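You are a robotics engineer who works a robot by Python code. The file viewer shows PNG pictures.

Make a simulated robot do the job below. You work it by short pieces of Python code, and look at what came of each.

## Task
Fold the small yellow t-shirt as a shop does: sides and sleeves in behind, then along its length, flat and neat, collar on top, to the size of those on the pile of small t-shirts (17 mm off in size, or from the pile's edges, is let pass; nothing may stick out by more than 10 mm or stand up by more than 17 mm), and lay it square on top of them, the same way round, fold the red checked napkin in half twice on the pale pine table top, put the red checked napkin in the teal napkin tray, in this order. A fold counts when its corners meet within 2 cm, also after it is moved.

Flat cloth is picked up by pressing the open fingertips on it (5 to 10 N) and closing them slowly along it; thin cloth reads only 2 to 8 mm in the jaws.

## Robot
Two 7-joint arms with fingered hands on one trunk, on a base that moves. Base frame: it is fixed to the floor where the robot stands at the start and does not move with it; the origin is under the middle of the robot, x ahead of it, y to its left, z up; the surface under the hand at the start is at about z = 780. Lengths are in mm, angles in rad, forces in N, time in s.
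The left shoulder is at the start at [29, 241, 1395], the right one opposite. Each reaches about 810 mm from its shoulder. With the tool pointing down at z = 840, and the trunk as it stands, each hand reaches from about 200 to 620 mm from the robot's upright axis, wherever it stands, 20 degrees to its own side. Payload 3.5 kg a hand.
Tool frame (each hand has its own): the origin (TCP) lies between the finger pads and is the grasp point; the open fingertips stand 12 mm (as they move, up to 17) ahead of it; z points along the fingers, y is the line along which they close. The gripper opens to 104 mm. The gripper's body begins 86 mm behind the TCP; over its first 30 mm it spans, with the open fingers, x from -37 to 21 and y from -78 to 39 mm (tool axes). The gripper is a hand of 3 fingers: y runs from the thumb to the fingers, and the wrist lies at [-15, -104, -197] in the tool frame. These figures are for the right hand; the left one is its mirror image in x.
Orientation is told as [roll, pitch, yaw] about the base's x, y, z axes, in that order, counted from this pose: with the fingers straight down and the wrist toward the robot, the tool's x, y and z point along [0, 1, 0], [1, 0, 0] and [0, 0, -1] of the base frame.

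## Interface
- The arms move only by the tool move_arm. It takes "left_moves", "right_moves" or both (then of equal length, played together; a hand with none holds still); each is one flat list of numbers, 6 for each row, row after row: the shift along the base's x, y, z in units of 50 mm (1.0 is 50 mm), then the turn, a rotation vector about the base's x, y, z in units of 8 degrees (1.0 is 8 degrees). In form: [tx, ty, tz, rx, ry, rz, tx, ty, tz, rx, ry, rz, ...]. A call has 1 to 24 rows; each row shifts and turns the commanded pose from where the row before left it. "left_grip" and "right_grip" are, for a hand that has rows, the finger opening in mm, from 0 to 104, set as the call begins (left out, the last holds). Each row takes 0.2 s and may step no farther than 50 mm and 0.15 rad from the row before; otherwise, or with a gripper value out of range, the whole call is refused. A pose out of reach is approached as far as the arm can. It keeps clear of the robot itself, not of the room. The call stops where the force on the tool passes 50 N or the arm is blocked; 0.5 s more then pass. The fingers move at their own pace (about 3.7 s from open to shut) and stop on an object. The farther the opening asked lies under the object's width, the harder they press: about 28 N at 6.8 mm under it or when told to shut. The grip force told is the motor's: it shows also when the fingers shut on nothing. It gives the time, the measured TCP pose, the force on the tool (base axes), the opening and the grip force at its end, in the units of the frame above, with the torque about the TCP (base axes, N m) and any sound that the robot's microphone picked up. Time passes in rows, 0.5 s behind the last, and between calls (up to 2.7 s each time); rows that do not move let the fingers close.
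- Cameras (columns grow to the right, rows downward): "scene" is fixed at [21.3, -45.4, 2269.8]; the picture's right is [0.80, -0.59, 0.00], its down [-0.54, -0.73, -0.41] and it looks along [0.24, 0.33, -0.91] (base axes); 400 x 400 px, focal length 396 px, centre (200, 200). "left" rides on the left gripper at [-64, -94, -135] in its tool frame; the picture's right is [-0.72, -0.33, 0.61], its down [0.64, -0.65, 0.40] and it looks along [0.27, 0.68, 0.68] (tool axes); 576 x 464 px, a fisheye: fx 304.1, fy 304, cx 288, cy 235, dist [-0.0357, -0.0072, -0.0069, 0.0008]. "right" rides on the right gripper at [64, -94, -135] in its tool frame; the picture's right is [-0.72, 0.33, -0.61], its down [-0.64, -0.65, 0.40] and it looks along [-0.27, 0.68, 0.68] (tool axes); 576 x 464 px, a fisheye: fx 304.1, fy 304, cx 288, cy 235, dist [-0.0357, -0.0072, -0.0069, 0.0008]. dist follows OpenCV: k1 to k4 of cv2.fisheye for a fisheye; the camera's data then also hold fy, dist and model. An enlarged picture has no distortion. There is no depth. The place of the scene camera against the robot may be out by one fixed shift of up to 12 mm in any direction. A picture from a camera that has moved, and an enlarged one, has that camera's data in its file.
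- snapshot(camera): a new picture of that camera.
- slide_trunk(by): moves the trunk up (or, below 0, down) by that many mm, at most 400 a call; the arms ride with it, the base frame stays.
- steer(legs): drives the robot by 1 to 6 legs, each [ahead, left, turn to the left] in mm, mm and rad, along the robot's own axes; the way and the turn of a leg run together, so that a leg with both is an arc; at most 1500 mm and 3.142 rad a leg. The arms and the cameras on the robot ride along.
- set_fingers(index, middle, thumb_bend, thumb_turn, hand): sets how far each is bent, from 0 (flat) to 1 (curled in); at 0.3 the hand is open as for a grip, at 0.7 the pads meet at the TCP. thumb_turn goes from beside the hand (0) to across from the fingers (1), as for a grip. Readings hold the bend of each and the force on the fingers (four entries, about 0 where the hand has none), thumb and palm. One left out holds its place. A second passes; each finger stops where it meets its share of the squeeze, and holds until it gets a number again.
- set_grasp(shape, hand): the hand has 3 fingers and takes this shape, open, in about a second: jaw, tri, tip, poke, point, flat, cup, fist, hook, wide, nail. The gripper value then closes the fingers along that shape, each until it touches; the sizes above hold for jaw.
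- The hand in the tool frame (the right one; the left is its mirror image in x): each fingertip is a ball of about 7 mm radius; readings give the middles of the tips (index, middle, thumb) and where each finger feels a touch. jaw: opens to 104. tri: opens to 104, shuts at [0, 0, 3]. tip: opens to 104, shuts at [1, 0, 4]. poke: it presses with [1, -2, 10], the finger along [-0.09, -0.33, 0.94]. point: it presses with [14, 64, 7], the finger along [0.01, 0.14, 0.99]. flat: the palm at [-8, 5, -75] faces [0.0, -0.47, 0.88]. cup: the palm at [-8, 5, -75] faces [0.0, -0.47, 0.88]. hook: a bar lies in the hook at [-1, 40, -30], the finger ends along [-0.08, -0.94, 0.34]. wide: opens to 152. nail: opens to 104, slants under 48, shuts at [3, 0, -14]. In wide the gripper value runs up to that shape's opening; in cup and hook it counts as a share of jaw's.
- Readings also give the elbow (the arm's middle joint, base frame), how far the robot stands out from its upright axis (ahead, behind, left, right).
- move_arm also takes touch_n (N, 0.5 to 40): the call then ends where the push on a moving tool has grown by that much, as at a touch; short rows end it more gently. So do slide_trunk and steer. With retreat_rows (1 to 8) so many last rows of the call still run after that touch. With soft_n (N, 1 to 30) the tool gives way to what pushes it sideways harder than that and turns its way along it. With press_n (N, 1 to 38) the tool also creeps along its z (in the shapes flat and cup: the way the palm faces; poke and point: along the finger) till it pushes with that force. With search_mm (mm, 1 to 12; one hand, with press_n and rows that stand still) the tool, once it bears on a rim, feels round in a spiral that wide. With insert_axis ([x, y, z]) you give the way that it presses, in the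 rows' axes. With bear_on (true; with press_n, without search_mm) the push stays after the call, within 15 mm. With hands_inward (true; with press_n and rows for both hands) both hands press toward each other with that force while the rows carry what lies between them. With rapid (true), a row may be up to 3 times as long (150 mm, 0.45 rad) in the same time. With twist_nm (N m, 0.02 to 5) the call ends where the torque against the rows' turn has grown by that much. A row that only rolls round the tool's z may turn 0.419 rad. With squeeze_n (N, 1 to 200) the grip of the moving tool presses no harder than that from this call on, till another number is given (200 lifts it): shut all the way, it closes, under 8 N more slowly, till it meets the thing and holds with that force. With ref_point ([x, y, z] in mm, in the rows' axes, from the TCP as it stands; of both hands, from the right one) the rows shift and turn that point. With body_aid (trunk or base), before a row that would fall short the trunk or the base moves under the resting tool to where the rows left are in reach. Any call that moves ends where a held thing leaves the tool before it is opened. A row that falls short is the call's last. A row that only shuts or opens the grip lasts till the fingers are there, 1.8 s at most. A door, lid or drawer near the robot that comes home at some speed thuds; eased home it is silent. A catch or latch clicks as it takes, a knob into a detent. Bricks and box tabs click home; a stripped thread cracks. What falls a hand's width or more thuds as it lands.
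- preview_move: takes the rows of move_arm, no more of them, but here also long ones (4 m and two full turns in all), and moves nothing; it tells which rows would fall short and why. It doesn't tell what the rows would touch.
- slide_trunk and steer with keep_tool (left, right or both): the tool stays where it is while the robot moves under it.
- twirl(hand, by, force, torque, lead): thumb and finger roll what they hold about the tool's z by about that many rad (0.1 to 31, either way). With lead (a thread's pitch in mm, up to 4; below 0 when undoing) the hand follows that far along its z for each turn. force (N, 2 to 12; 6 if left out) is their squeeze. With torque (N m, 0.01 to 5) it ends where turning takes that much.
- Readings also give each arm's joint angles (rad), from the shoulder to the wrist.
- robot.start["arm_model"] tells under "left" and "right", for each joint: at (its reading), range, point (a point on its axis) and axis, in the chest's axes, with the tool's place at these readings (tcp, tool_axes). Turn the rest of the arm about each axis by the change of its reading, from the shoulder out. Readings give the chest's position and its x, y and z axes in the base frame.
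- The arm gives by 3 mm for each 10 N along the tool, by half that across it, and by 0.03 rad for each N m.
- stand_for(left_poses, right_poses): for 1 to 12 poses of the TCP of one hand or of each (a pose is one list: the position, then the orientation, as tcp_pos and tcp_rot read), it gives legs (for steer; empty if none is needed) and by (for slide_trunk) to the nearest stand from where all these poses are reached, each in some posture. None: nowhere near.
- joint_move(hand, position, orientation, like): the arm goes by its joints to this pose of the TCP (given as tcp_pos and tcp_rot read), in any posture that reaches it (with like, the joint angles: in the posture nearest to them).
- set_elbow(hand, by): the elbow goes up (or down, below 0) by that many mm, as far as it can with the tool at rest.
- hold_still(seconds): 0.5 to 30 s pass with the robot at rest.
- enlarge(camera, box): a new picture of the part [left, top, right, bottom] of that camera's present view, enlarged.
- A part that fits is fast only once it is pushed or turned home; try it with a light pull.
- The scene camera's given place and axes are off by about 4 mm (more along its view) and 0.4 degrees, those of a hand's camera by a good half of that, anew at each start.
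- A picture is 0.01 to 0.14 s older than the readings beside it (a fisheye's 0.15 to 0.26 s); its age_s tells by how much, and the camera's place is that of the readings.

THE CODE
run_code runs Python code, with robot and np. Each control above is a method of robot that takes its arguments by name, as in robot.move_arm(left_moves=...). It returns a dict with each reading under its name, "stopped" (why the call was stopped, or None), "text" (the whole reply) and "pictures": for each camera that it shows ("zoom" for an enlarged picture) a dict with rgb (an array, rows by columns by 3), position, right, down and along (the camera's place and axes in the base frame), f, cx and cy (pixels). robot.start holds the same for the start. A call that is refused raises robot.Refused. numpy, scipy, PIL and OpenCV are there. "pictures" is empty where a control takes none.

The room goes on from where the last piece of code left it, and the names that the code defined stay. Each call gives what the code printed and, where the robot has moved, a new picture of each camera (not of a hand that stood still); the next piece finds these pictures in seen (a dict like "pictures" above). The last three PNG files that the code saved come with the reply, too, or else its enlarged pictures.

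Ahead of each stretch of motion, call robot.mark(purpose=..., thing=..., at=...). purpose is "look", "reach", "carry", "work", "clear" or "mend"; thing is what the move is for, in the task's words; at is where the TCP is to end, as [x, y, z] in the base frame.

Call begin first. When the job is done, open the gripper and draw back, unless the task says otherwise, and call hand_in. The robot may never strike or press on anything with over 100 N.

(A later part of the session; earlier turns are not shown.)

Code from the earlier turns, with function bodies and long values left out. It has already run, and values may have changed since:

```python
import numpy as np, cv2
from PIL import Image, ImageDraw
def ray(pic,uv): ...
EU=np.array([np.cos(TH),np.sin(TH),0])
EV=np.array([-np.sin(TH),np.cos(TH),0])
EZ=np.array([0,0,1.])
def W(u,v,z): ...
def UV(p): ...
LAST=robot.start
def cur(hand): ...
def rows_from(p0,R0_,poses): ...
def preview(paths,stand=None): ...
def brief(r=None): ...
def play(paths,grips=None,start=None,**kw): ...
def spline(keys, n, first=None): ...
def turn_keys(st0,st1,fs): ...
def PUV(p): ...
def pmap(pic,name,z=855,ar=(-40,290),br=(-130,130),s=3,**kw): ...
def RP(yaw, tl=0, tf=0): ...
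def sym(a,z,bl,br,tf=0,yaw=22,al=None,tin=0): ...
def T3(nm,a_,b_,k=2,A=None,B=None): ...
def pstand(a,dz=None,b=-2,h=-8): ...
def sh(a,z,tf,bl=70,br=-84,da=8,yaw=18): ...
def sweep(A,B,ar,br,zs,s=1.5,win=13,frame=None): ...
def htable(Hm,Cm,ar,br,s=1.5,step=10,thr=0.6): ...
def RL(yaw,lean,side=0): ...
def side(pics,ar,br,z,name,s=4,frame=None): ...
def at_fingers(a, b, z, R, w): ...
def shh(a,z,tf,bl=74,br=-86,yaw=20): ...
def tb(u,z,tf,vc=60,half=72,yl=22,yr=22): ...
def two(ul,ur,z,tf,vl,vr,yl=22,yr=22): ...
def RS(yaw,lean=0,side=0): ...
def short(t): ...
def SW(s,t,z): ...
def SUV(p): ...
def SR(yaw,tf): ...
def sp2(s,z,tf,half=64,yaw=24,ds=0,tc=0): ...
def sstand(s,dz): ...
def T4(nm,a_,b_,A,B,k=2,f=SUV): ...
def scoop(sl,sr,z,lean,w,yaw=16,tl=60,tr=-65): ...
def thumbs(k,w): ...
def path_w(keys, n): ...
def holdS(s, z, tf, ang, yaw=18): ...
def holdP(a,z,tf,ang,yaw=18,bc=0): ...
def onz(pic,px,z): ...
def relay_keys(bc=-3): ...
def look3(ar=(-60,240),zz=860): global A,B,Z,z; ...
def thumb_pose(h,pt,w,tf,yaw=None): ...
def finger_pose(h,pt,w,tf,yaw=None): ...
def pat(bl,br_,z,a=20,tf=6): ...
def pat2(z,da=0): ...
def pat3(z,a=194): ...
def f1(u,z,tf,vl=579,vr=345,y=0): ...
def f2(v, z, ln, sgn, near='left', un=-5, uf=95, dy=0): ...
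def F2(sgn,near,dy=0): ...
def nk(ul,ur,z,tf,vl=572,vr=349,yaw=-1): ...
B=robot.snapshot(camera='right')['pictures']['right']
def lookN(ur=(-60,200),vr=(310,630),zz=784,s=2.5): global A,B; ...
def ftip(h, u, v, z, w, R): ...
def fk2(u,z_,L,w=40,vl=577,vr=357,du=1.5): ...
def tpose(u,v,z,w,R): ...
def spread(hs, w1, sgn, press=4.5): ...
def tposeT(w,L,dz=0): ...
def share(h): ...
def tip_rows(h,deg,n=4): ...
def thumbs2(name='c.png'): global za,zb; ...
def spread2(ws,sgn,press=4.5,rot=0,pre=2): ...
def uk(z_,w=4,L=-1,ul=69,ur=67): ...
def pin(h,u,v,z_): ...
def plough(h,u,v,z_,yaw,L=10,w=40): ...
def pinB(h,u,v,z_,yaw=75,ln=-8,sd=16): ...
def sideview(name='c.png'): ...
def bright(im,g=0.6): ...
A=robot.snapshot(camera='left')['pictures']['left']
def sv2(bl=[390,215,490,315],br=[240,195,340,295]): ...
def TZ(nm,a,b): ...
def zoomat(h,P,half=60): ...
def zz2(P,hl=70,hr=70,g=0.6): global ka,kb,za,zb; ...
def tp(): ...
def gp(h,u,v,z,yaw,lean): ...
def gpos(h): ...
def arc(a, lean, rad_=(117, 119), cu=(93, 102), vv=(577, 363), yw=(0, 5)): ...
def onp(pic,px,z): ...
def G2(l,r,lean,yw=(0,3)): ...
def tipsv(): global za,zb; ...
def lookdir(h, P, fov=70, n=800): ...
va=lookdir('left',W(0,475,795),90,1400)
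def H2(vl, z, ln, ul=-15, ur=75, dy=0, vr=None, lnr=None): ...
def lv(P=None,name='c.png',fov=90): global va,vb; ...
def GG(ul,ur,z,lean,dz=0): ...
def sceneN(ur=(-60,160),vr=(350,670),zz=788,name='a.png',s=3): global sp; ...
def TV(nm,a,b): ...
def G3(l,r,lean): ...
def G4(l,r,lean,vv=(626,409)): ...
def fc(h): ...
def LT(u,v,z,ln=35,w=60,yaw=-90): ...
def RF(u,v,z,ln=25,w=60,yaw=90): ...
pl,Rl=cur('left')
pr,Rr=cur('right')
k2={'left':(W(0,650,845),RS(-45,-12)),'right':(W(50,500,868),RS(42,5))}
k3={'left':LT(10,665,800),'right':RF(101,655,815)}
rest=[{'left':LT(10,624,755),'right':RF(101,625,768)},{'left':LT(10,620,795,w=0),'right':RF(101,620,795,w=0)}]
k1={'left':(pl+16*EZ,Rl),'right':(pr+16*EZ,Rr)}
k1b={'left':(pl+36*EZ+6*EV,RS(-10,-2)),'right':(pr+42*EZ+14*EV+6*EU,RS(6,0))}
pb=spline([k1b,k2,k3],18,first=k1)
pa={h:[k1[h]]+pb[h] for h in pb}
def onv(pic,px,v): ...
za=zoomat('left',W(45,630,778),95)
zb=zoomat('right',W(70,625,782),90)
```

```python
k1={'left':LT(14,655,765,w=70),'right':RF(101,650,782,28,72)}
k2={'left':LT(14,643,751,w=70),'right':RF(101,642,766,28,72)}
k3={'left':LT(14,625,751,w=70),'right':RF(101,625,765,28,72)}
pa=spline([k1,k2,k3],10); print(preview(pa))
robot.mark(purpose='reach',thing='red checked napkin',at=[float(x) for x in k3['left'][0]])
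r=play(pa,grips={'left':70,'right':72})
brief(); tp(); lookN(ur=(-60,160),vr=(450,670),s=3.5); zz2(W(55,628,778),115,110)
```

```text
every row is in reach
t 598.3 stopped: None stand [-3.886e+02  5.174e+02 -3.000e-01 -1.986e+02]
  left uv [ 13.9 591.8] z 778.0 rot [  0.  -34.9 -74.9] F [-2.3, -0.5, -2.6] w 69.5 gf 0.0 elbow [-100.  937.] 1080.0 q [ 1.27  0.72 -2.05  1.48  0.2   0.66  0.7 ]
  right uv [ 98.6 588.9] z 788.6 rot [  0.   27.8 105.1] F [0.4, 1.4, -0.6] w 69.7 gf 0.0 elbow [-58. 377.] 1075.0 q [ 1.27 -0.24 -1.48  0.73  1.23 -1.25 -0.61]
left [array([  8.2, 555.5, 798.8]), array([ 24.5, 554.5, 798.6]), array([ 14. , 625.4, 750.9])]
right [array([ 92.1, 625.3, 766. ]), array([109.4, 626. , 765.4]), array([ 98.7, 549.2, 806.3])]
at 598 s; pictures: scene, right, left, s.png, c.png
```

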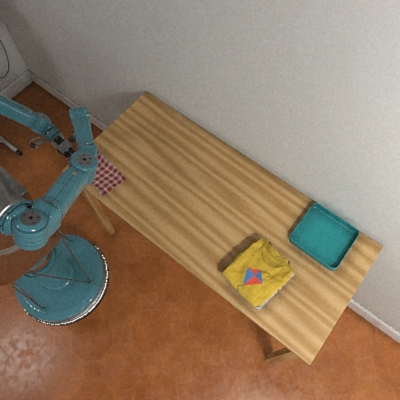

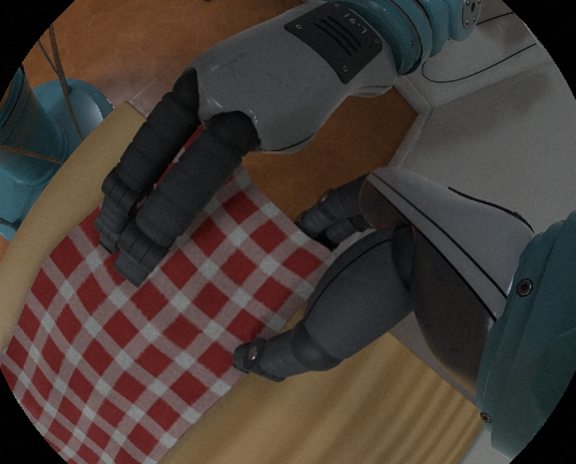

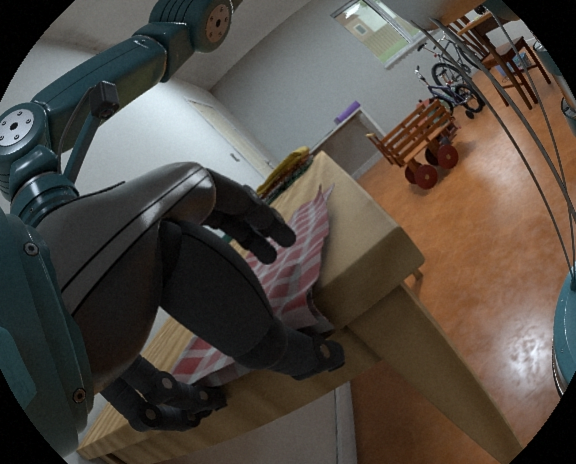

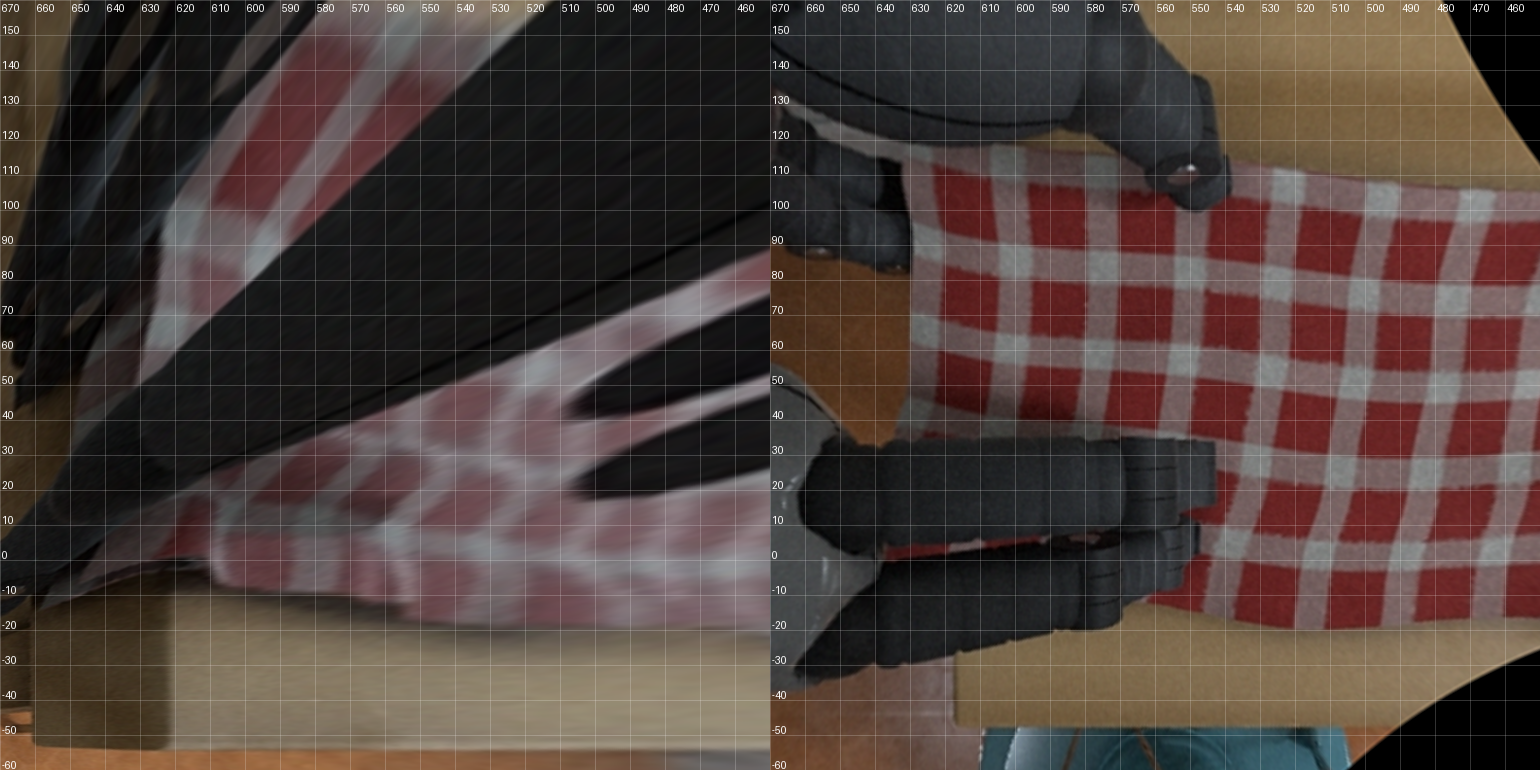

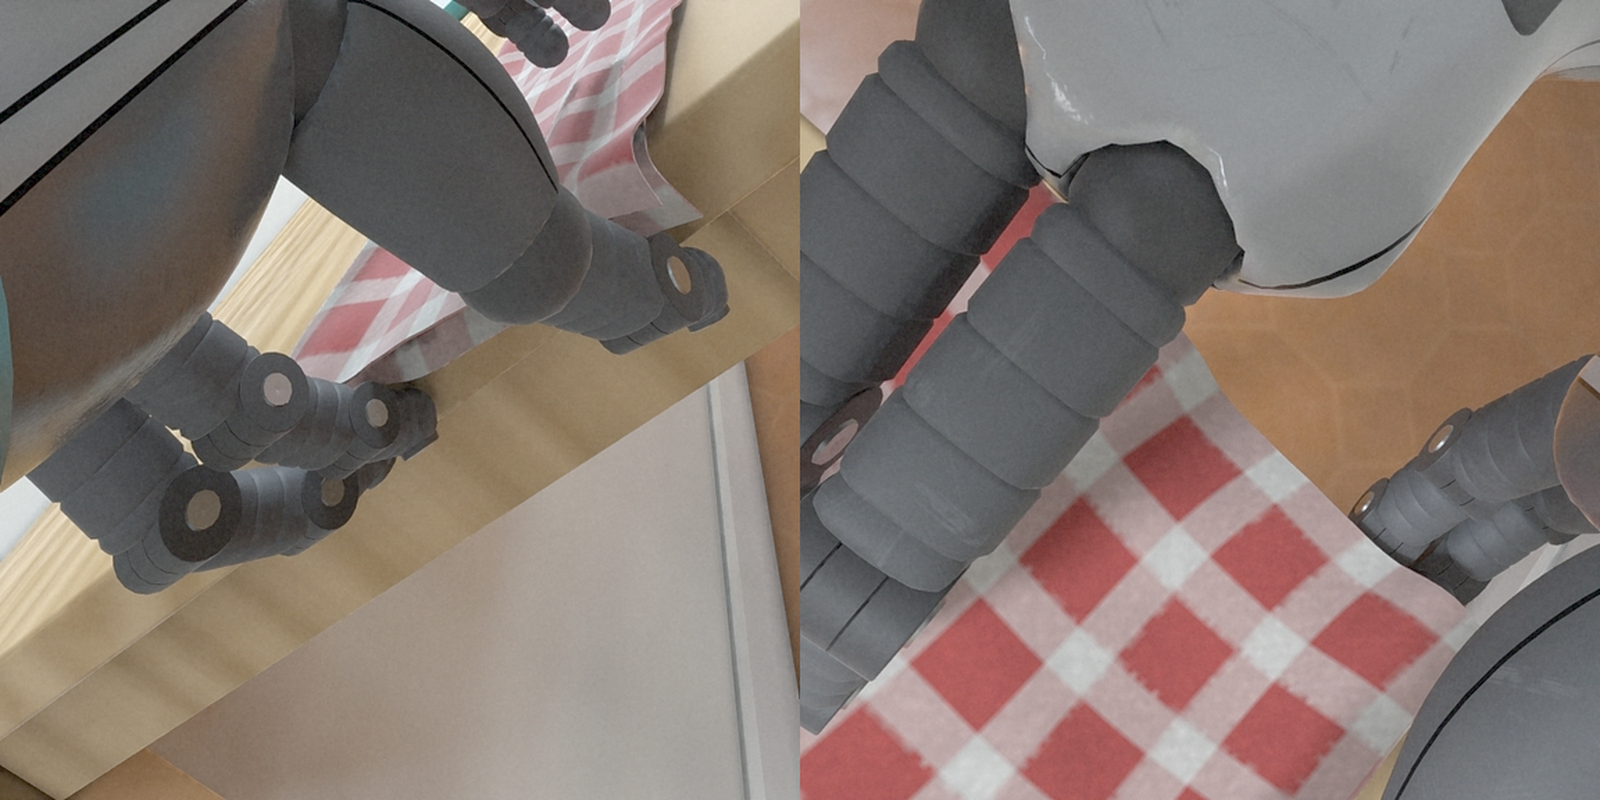

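```python
za=zoomat('left',W(8,622,768),45); zb=zoomat('left',W(85,625,775),45)
Image.fromarray(bright(np.hstack([za['rgb'],zb['rgb']]),0.55)).resize((1600,800),Image.LANCZOS).save('c.png')
print('camL',UV(A['position']),A['position'][2], LAST['left_finger forces'],LAST['right_finger forces'])
lv(W(30,620,780),name='a.png',fov=60)
```

```text
camL [-50.47760805 746.11089061] 834.8 [0.0, 0.1, 0.0, 0.0, 0.1, 0.1] [0.3, 0.3, 0.0, 0.0, 0.0, 0.0]
at 598 s; pictures: c.png, a.png
```

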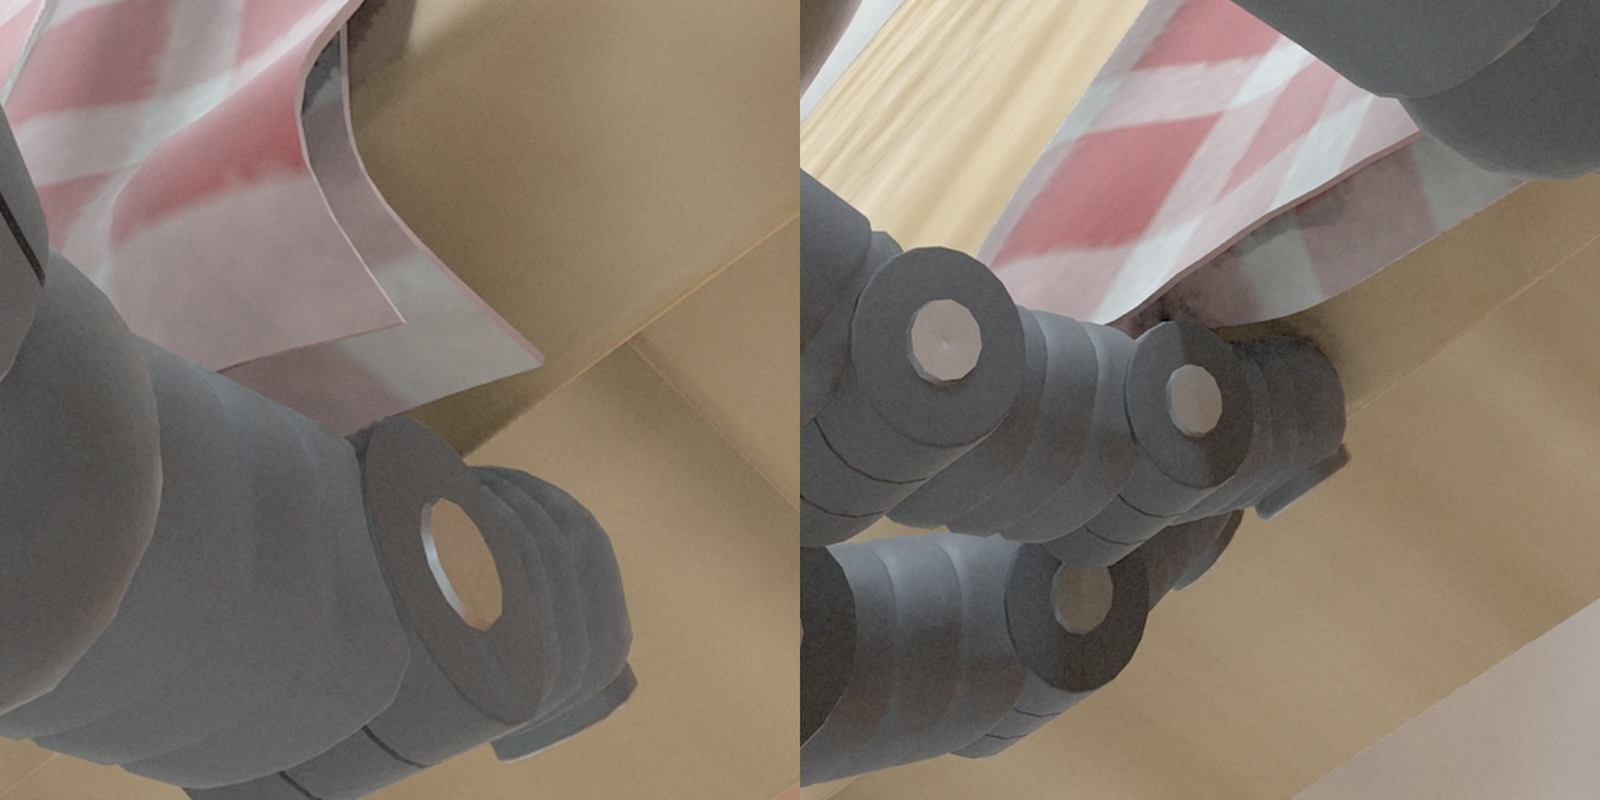

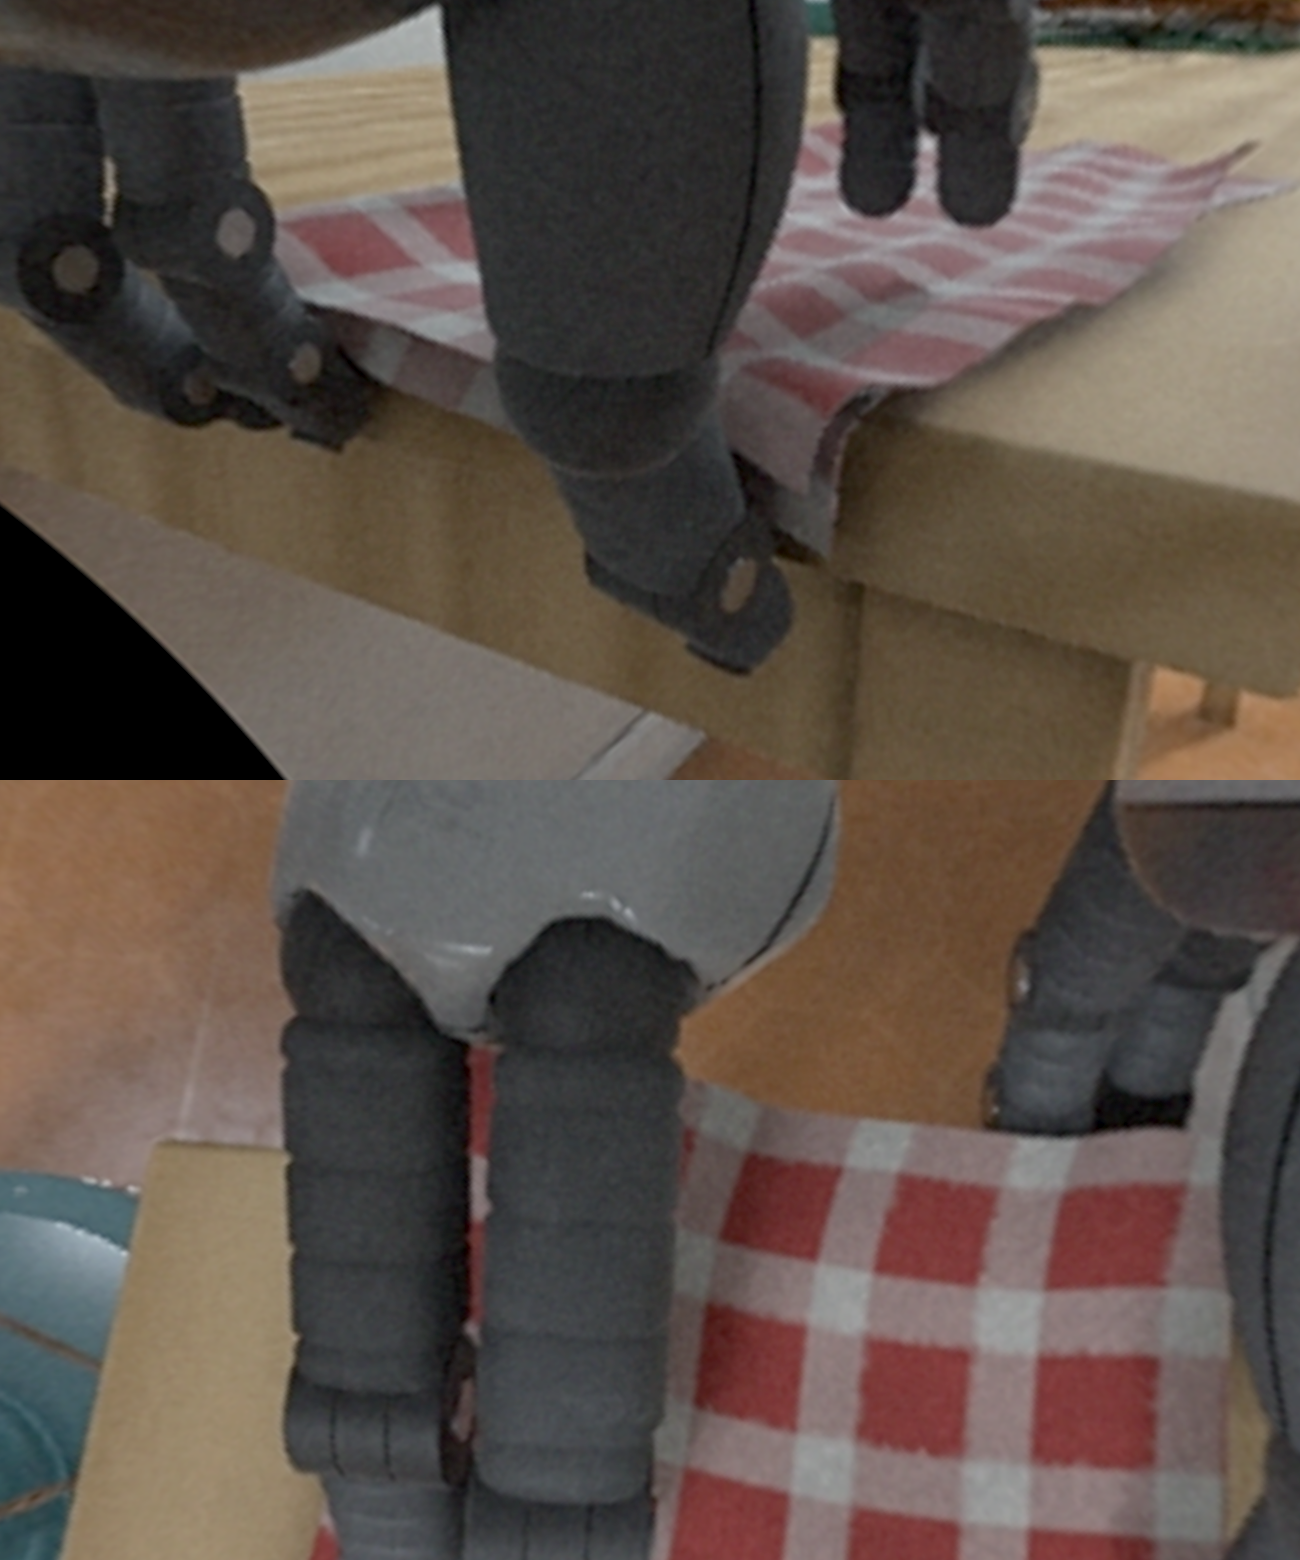

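```python
n=11; pa={'left':[],'right':[]}
for i in range(1,n+1):
    t=i/n; w_=max(14,70-5.6*i); zl=751+39*min(1,t*1.15); zr=765+25*min(1,t*1.15)
    vi=625-4.5*np.clip((t-0.75)/0.25,0,1)
    pa['left'].append(LT(14,vi,zl,w=w_)); pa['right'].append(RF(101,vi,zr,28,w_))
robot.mark(purpose='reach',thing='red checked napkin',at=[float(x) for x in pa['left'][-1][0]])
r=play(pa,grips={'left':14,'right':14})
brief(); tp(); lookN(ur=(-60,160),vr=(450,670),s=3.5)
za=zoomat('left',W(10,618,795),50); zb=zoomat('right',W(100,618,795),50)
Image.fromarray(bright(np.hstack([za['rgb'],zb['rgb']]),0.55)).resize((1600,800),Image.LANCZOS).save('c.png')
```

```text
t 600.9 stopped: None stand [-3.887e+02  5.173e+02 -3.000e-01 -1.986e+02]
  left uv [ 13.9 610.5] z 800.7 rot [  0.1 -35.  -74.9] F [-2.3, -1.1, -2.6] w 14.0 gf 0.0 elbow [-107.  955.] 1099.0 q [ 1.34  0.79 -2.07  1.55  0.17  0.67  0.74]
  right uv [ 99.4 610.2] z 800.1 rot [ -0.3  28.2 104.9] F [1.0, 1.1, -0.8] w 15.6 gf 4.1 elbow [-66. 406.] 1087.0 q [ 1.29 -0.35 -1.46  0.59  1.23 -1.26 -0.64]
left [array([  7.7, 596.6, 806.1]), array([ 24.5, 596.8, 805.5]), array([ 14.3, 621.1, 789.8])]
right [array([ 93.2, 617.6, 793. ]), array([110. , 620.6, 790.7]), array([ 98. , 598.7, 804.2])]
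at 601 s; pictures: scene, right, left, s.png, c.png
```

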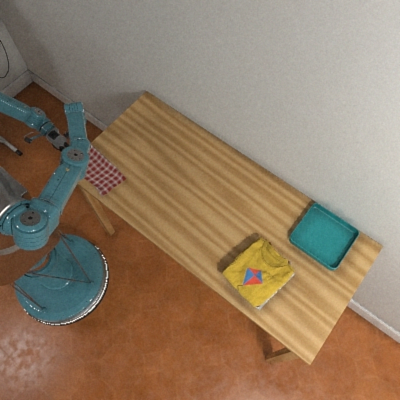

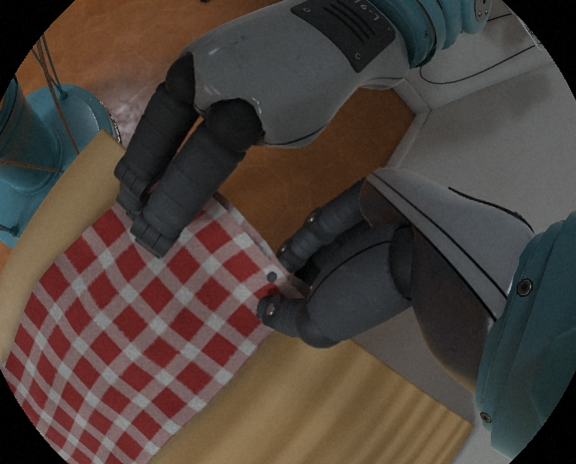

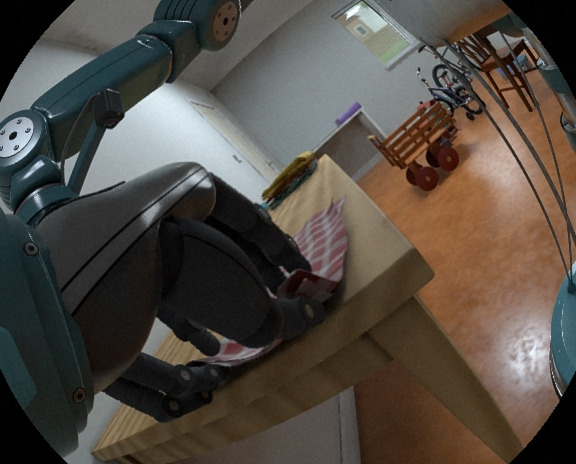

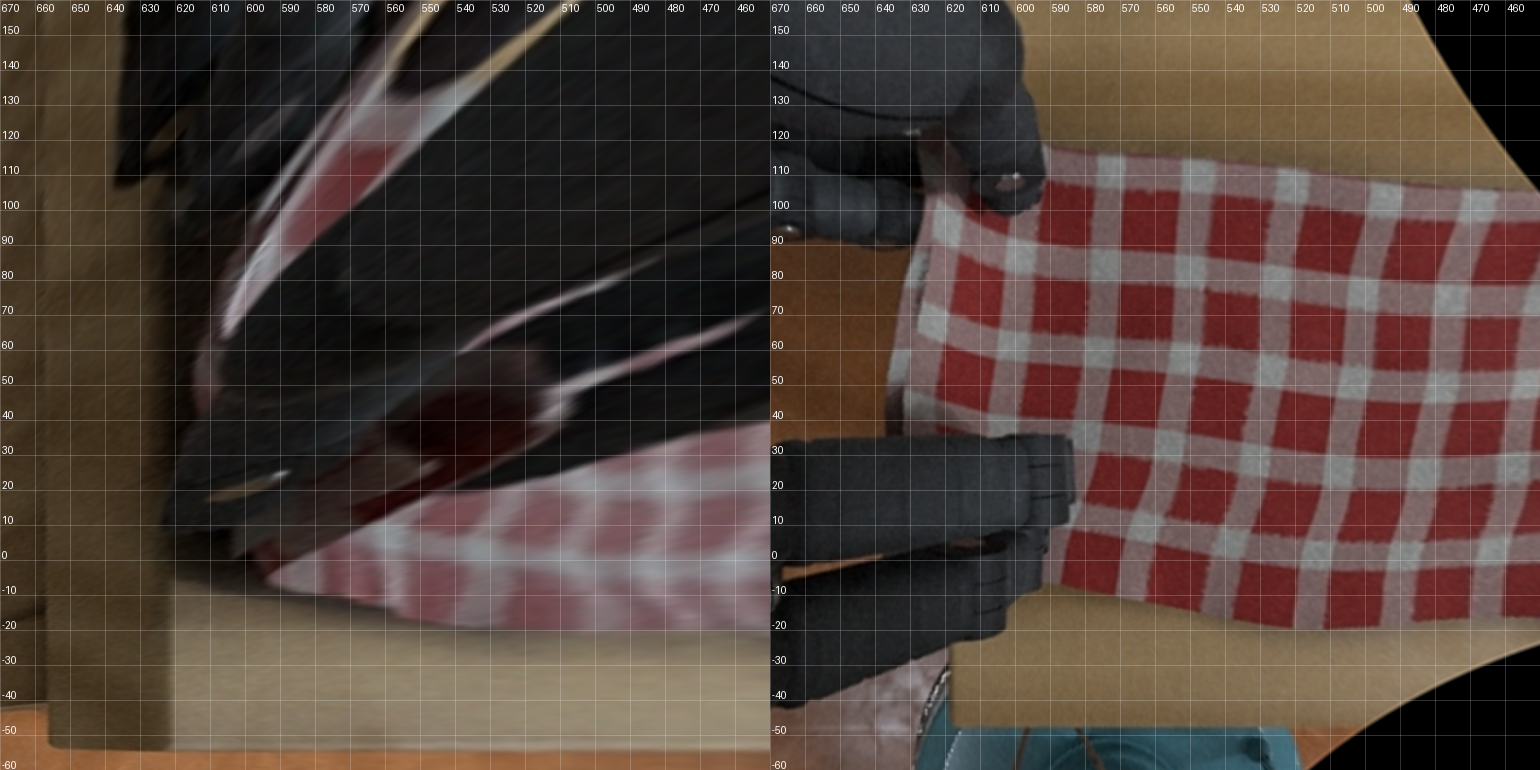

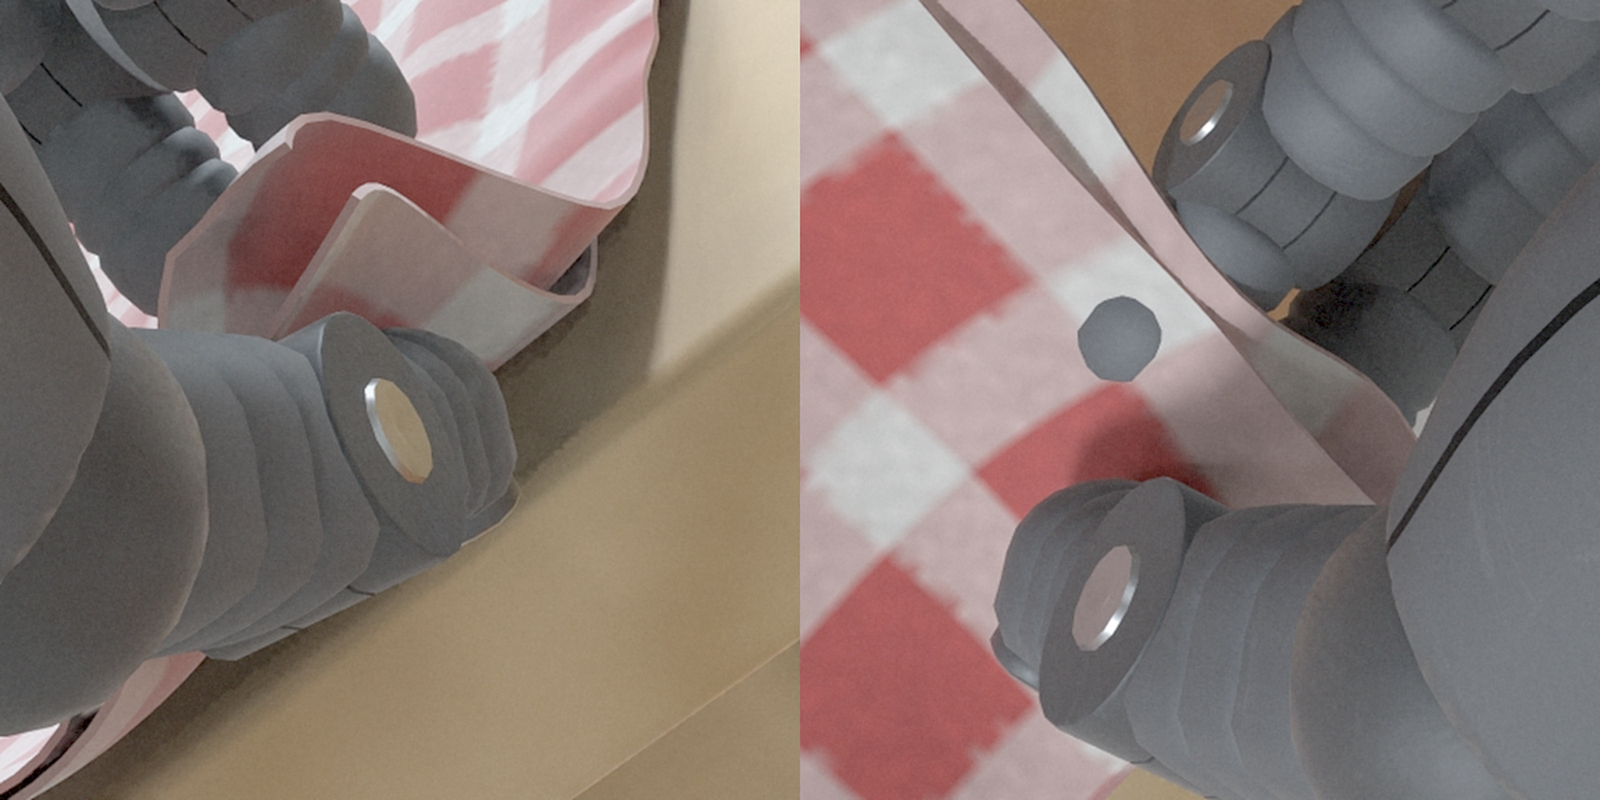

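```python
pa={'left':[LT(14,620.5,790,w=w_) for w_ in (9,5,3,3,3,3)],'right':[RF(101,620.5,790,28,w_) for w_ in (9,4,1,1,1,1)]}
r=play(pa,grips={'left':0,'right':0},squeeze_n=8)
brief(); tp(); lookN(ur=(-60,160),vr=(450,670),s=3.5)
za=zoomat('left',W(10,612,795),55); zb=zoomat('right',W(100,615,795),55)
Image.fromarray(bright(np.hstack([za['rgb'],zb['rgb']]),0.55)).resize((1600,800),Image.LANCZOS).save('c.png')
print(gpos('left'),gpos('right'))
```

```text
t 603.0 stopped: None stand [-3.886e+02  5.174e+02 -3.000e-01 -1.986e+02]
  left uv [ 13.8 614.5] z 798.5 rot [  0.  -35.  -74.9] F [-2.1, -1.3, -0.1] w 0.0 gf 7.8 elbow [-109.  956.] 1098.0 q [ 1.33  0.8  -2.07  1.54  0.17  0.69  0.74]
  right uv [ 97.9 615.5] z 797.3 rot [1.000e-01 2.770e+01 1.051e+02] F [-0.4, 0.8, -0.8] w 0.0 gf 8.2 elbow [-71. 414.] 1087.0 q [ 1.28 -0.38 -1.45  0.53  1.24 -1.24 -0.67]
left [array([  8.3, 608.2, 796.6]), array([ 24.4, 609.9, 796.1]), array([ 13. , 620.3, 789.6])]
right [array([ 91.8, 616.7, 790.6]), array([109.4, 616. , 792.8]), array([ 98. , 605.7, 797.5])]
[ 13.8 616.1 793.7] [ 97.9 610.6 796.5]
at 603 s; pictures: scene, right, left, s.png, c.png
```

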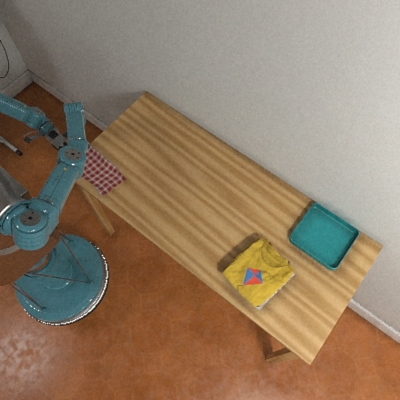

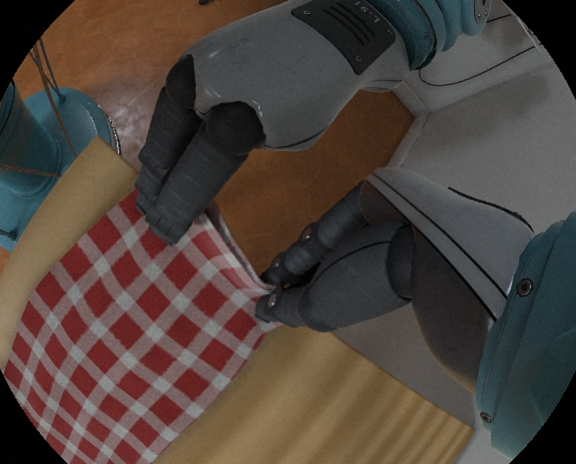

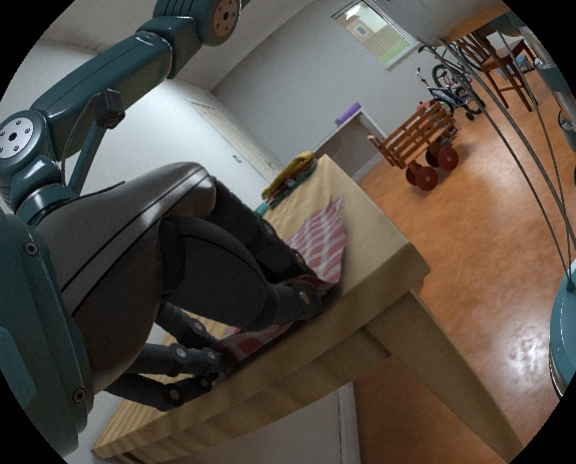

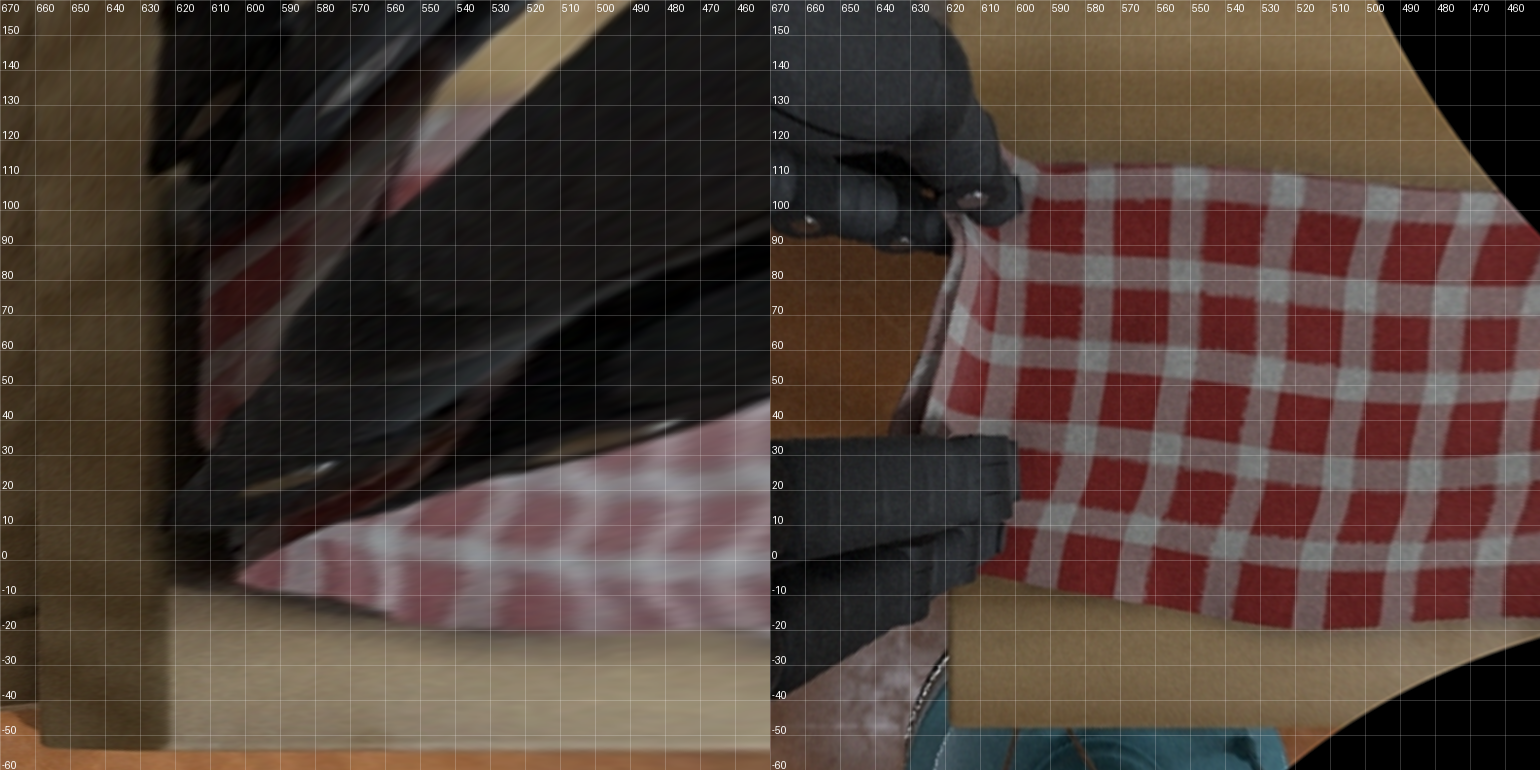

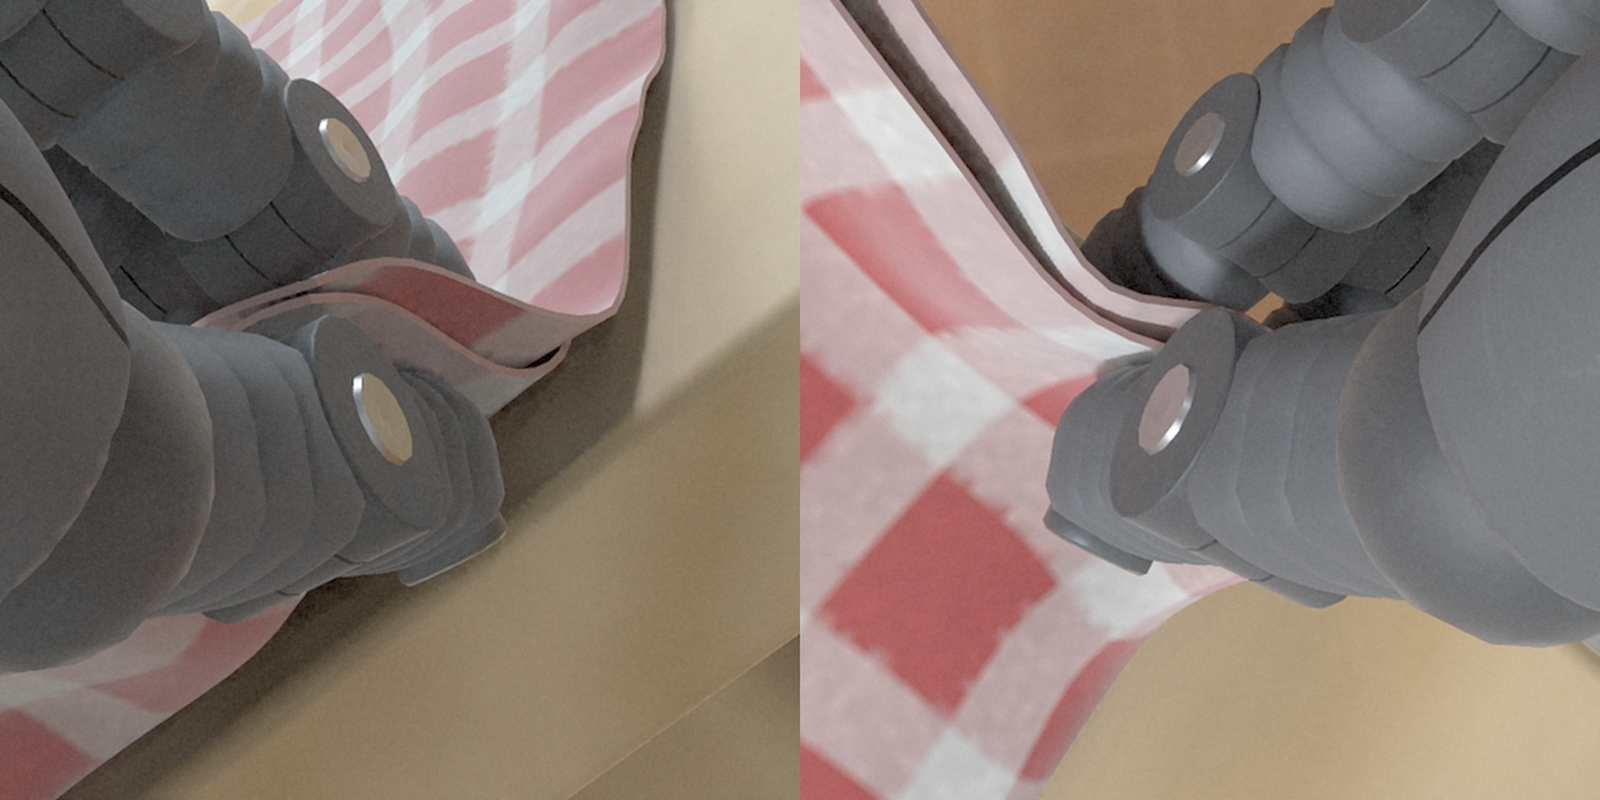

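```python
NL=dict(u0=13.8,v0=616.1,ua=2.5,va=512,ue=-8.8,ve=410.4); FR=dict(u0=97.9,v0=610.6,ua=86,va=495,ue=72.6,ve=389)
def F4(vl,zl,vr,zr,ln,dy,lnr=None,du=(0,0)):
    lnr=ln if lnr is None else lnr
    ul=np.interp(vl,[NL['ve']-100,NL['ve'],NL['va'],NL['v0']],[NL['ue']-11,NL['ue'],NL['ua'],NL['u0']])+du[0]
    ur=np.interp(vr,[FR['ve']-100,FR['ve'],FR['va'],FR['v0']],[FR['ue']-12,FR['ue'],FR['ua'],FR['u0']])+du[1]
    return {'left':gp('left',ul,vl,zl,-90+dy,-ln),'right':gp('right',ur,vr,zr,90+dy,lnr)}
ks=[F4(590,830,581,833,28,-2,22),F4(556,861,542,865,15,-4,12),F4(518,880,502,884,0,-6)]
kd=[F4(482,856,463,859,-14,-8),F4(455,829,434,831,-24,-10),F4(430,805,408,807,-30,-11)]
pa=spline(ks,14)
print(preview({h:pa[h]+[k[h] for k in kd] for h in pa}))
robot.mark(purpose='work',thing='red checked napkin',at=[float(x) for x in ks[-1]['left'][0]])
r=play(pa)
brief(); print(gpos('left'),gpos('right')); lookN(ur=(-60,160),vr=(350,630),s=2.8); lv(W(45,490,810),fov=80); sceneN()
```

```text
every row is in reach
t 606.9 stopped: None stand [-3.886e+02  5.174e+02 -3.000e-01 -1.981e+02]
  left uv [  2.5 513.3] z 882.9 rot [  0.1  -0.2 -80.7] F [1.2, 0.4, -0.3] w 0.0 gf 8.0 elbow [-33. 781.] 1298.0 q [ 2.13  0.13 -2.52  1.87  0.22  0.18  1.41]
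  right uv [ 87.2 505.9] z 886.9 rot [-0.3  0.3 99.5] F [-1.6, -0.3, -0.6] w 0.0 gf 8.1 elbow [-64. 169.] 1070.0 q [ 1.22  0.45 -1.26  1.62  1.4  -1.08 -0.45]
[  2.9 517.2 879.9] [ 86.8 502.  883.9]
at 607 s; pictures: scene, right, left, s.png, c.png, a.png
```

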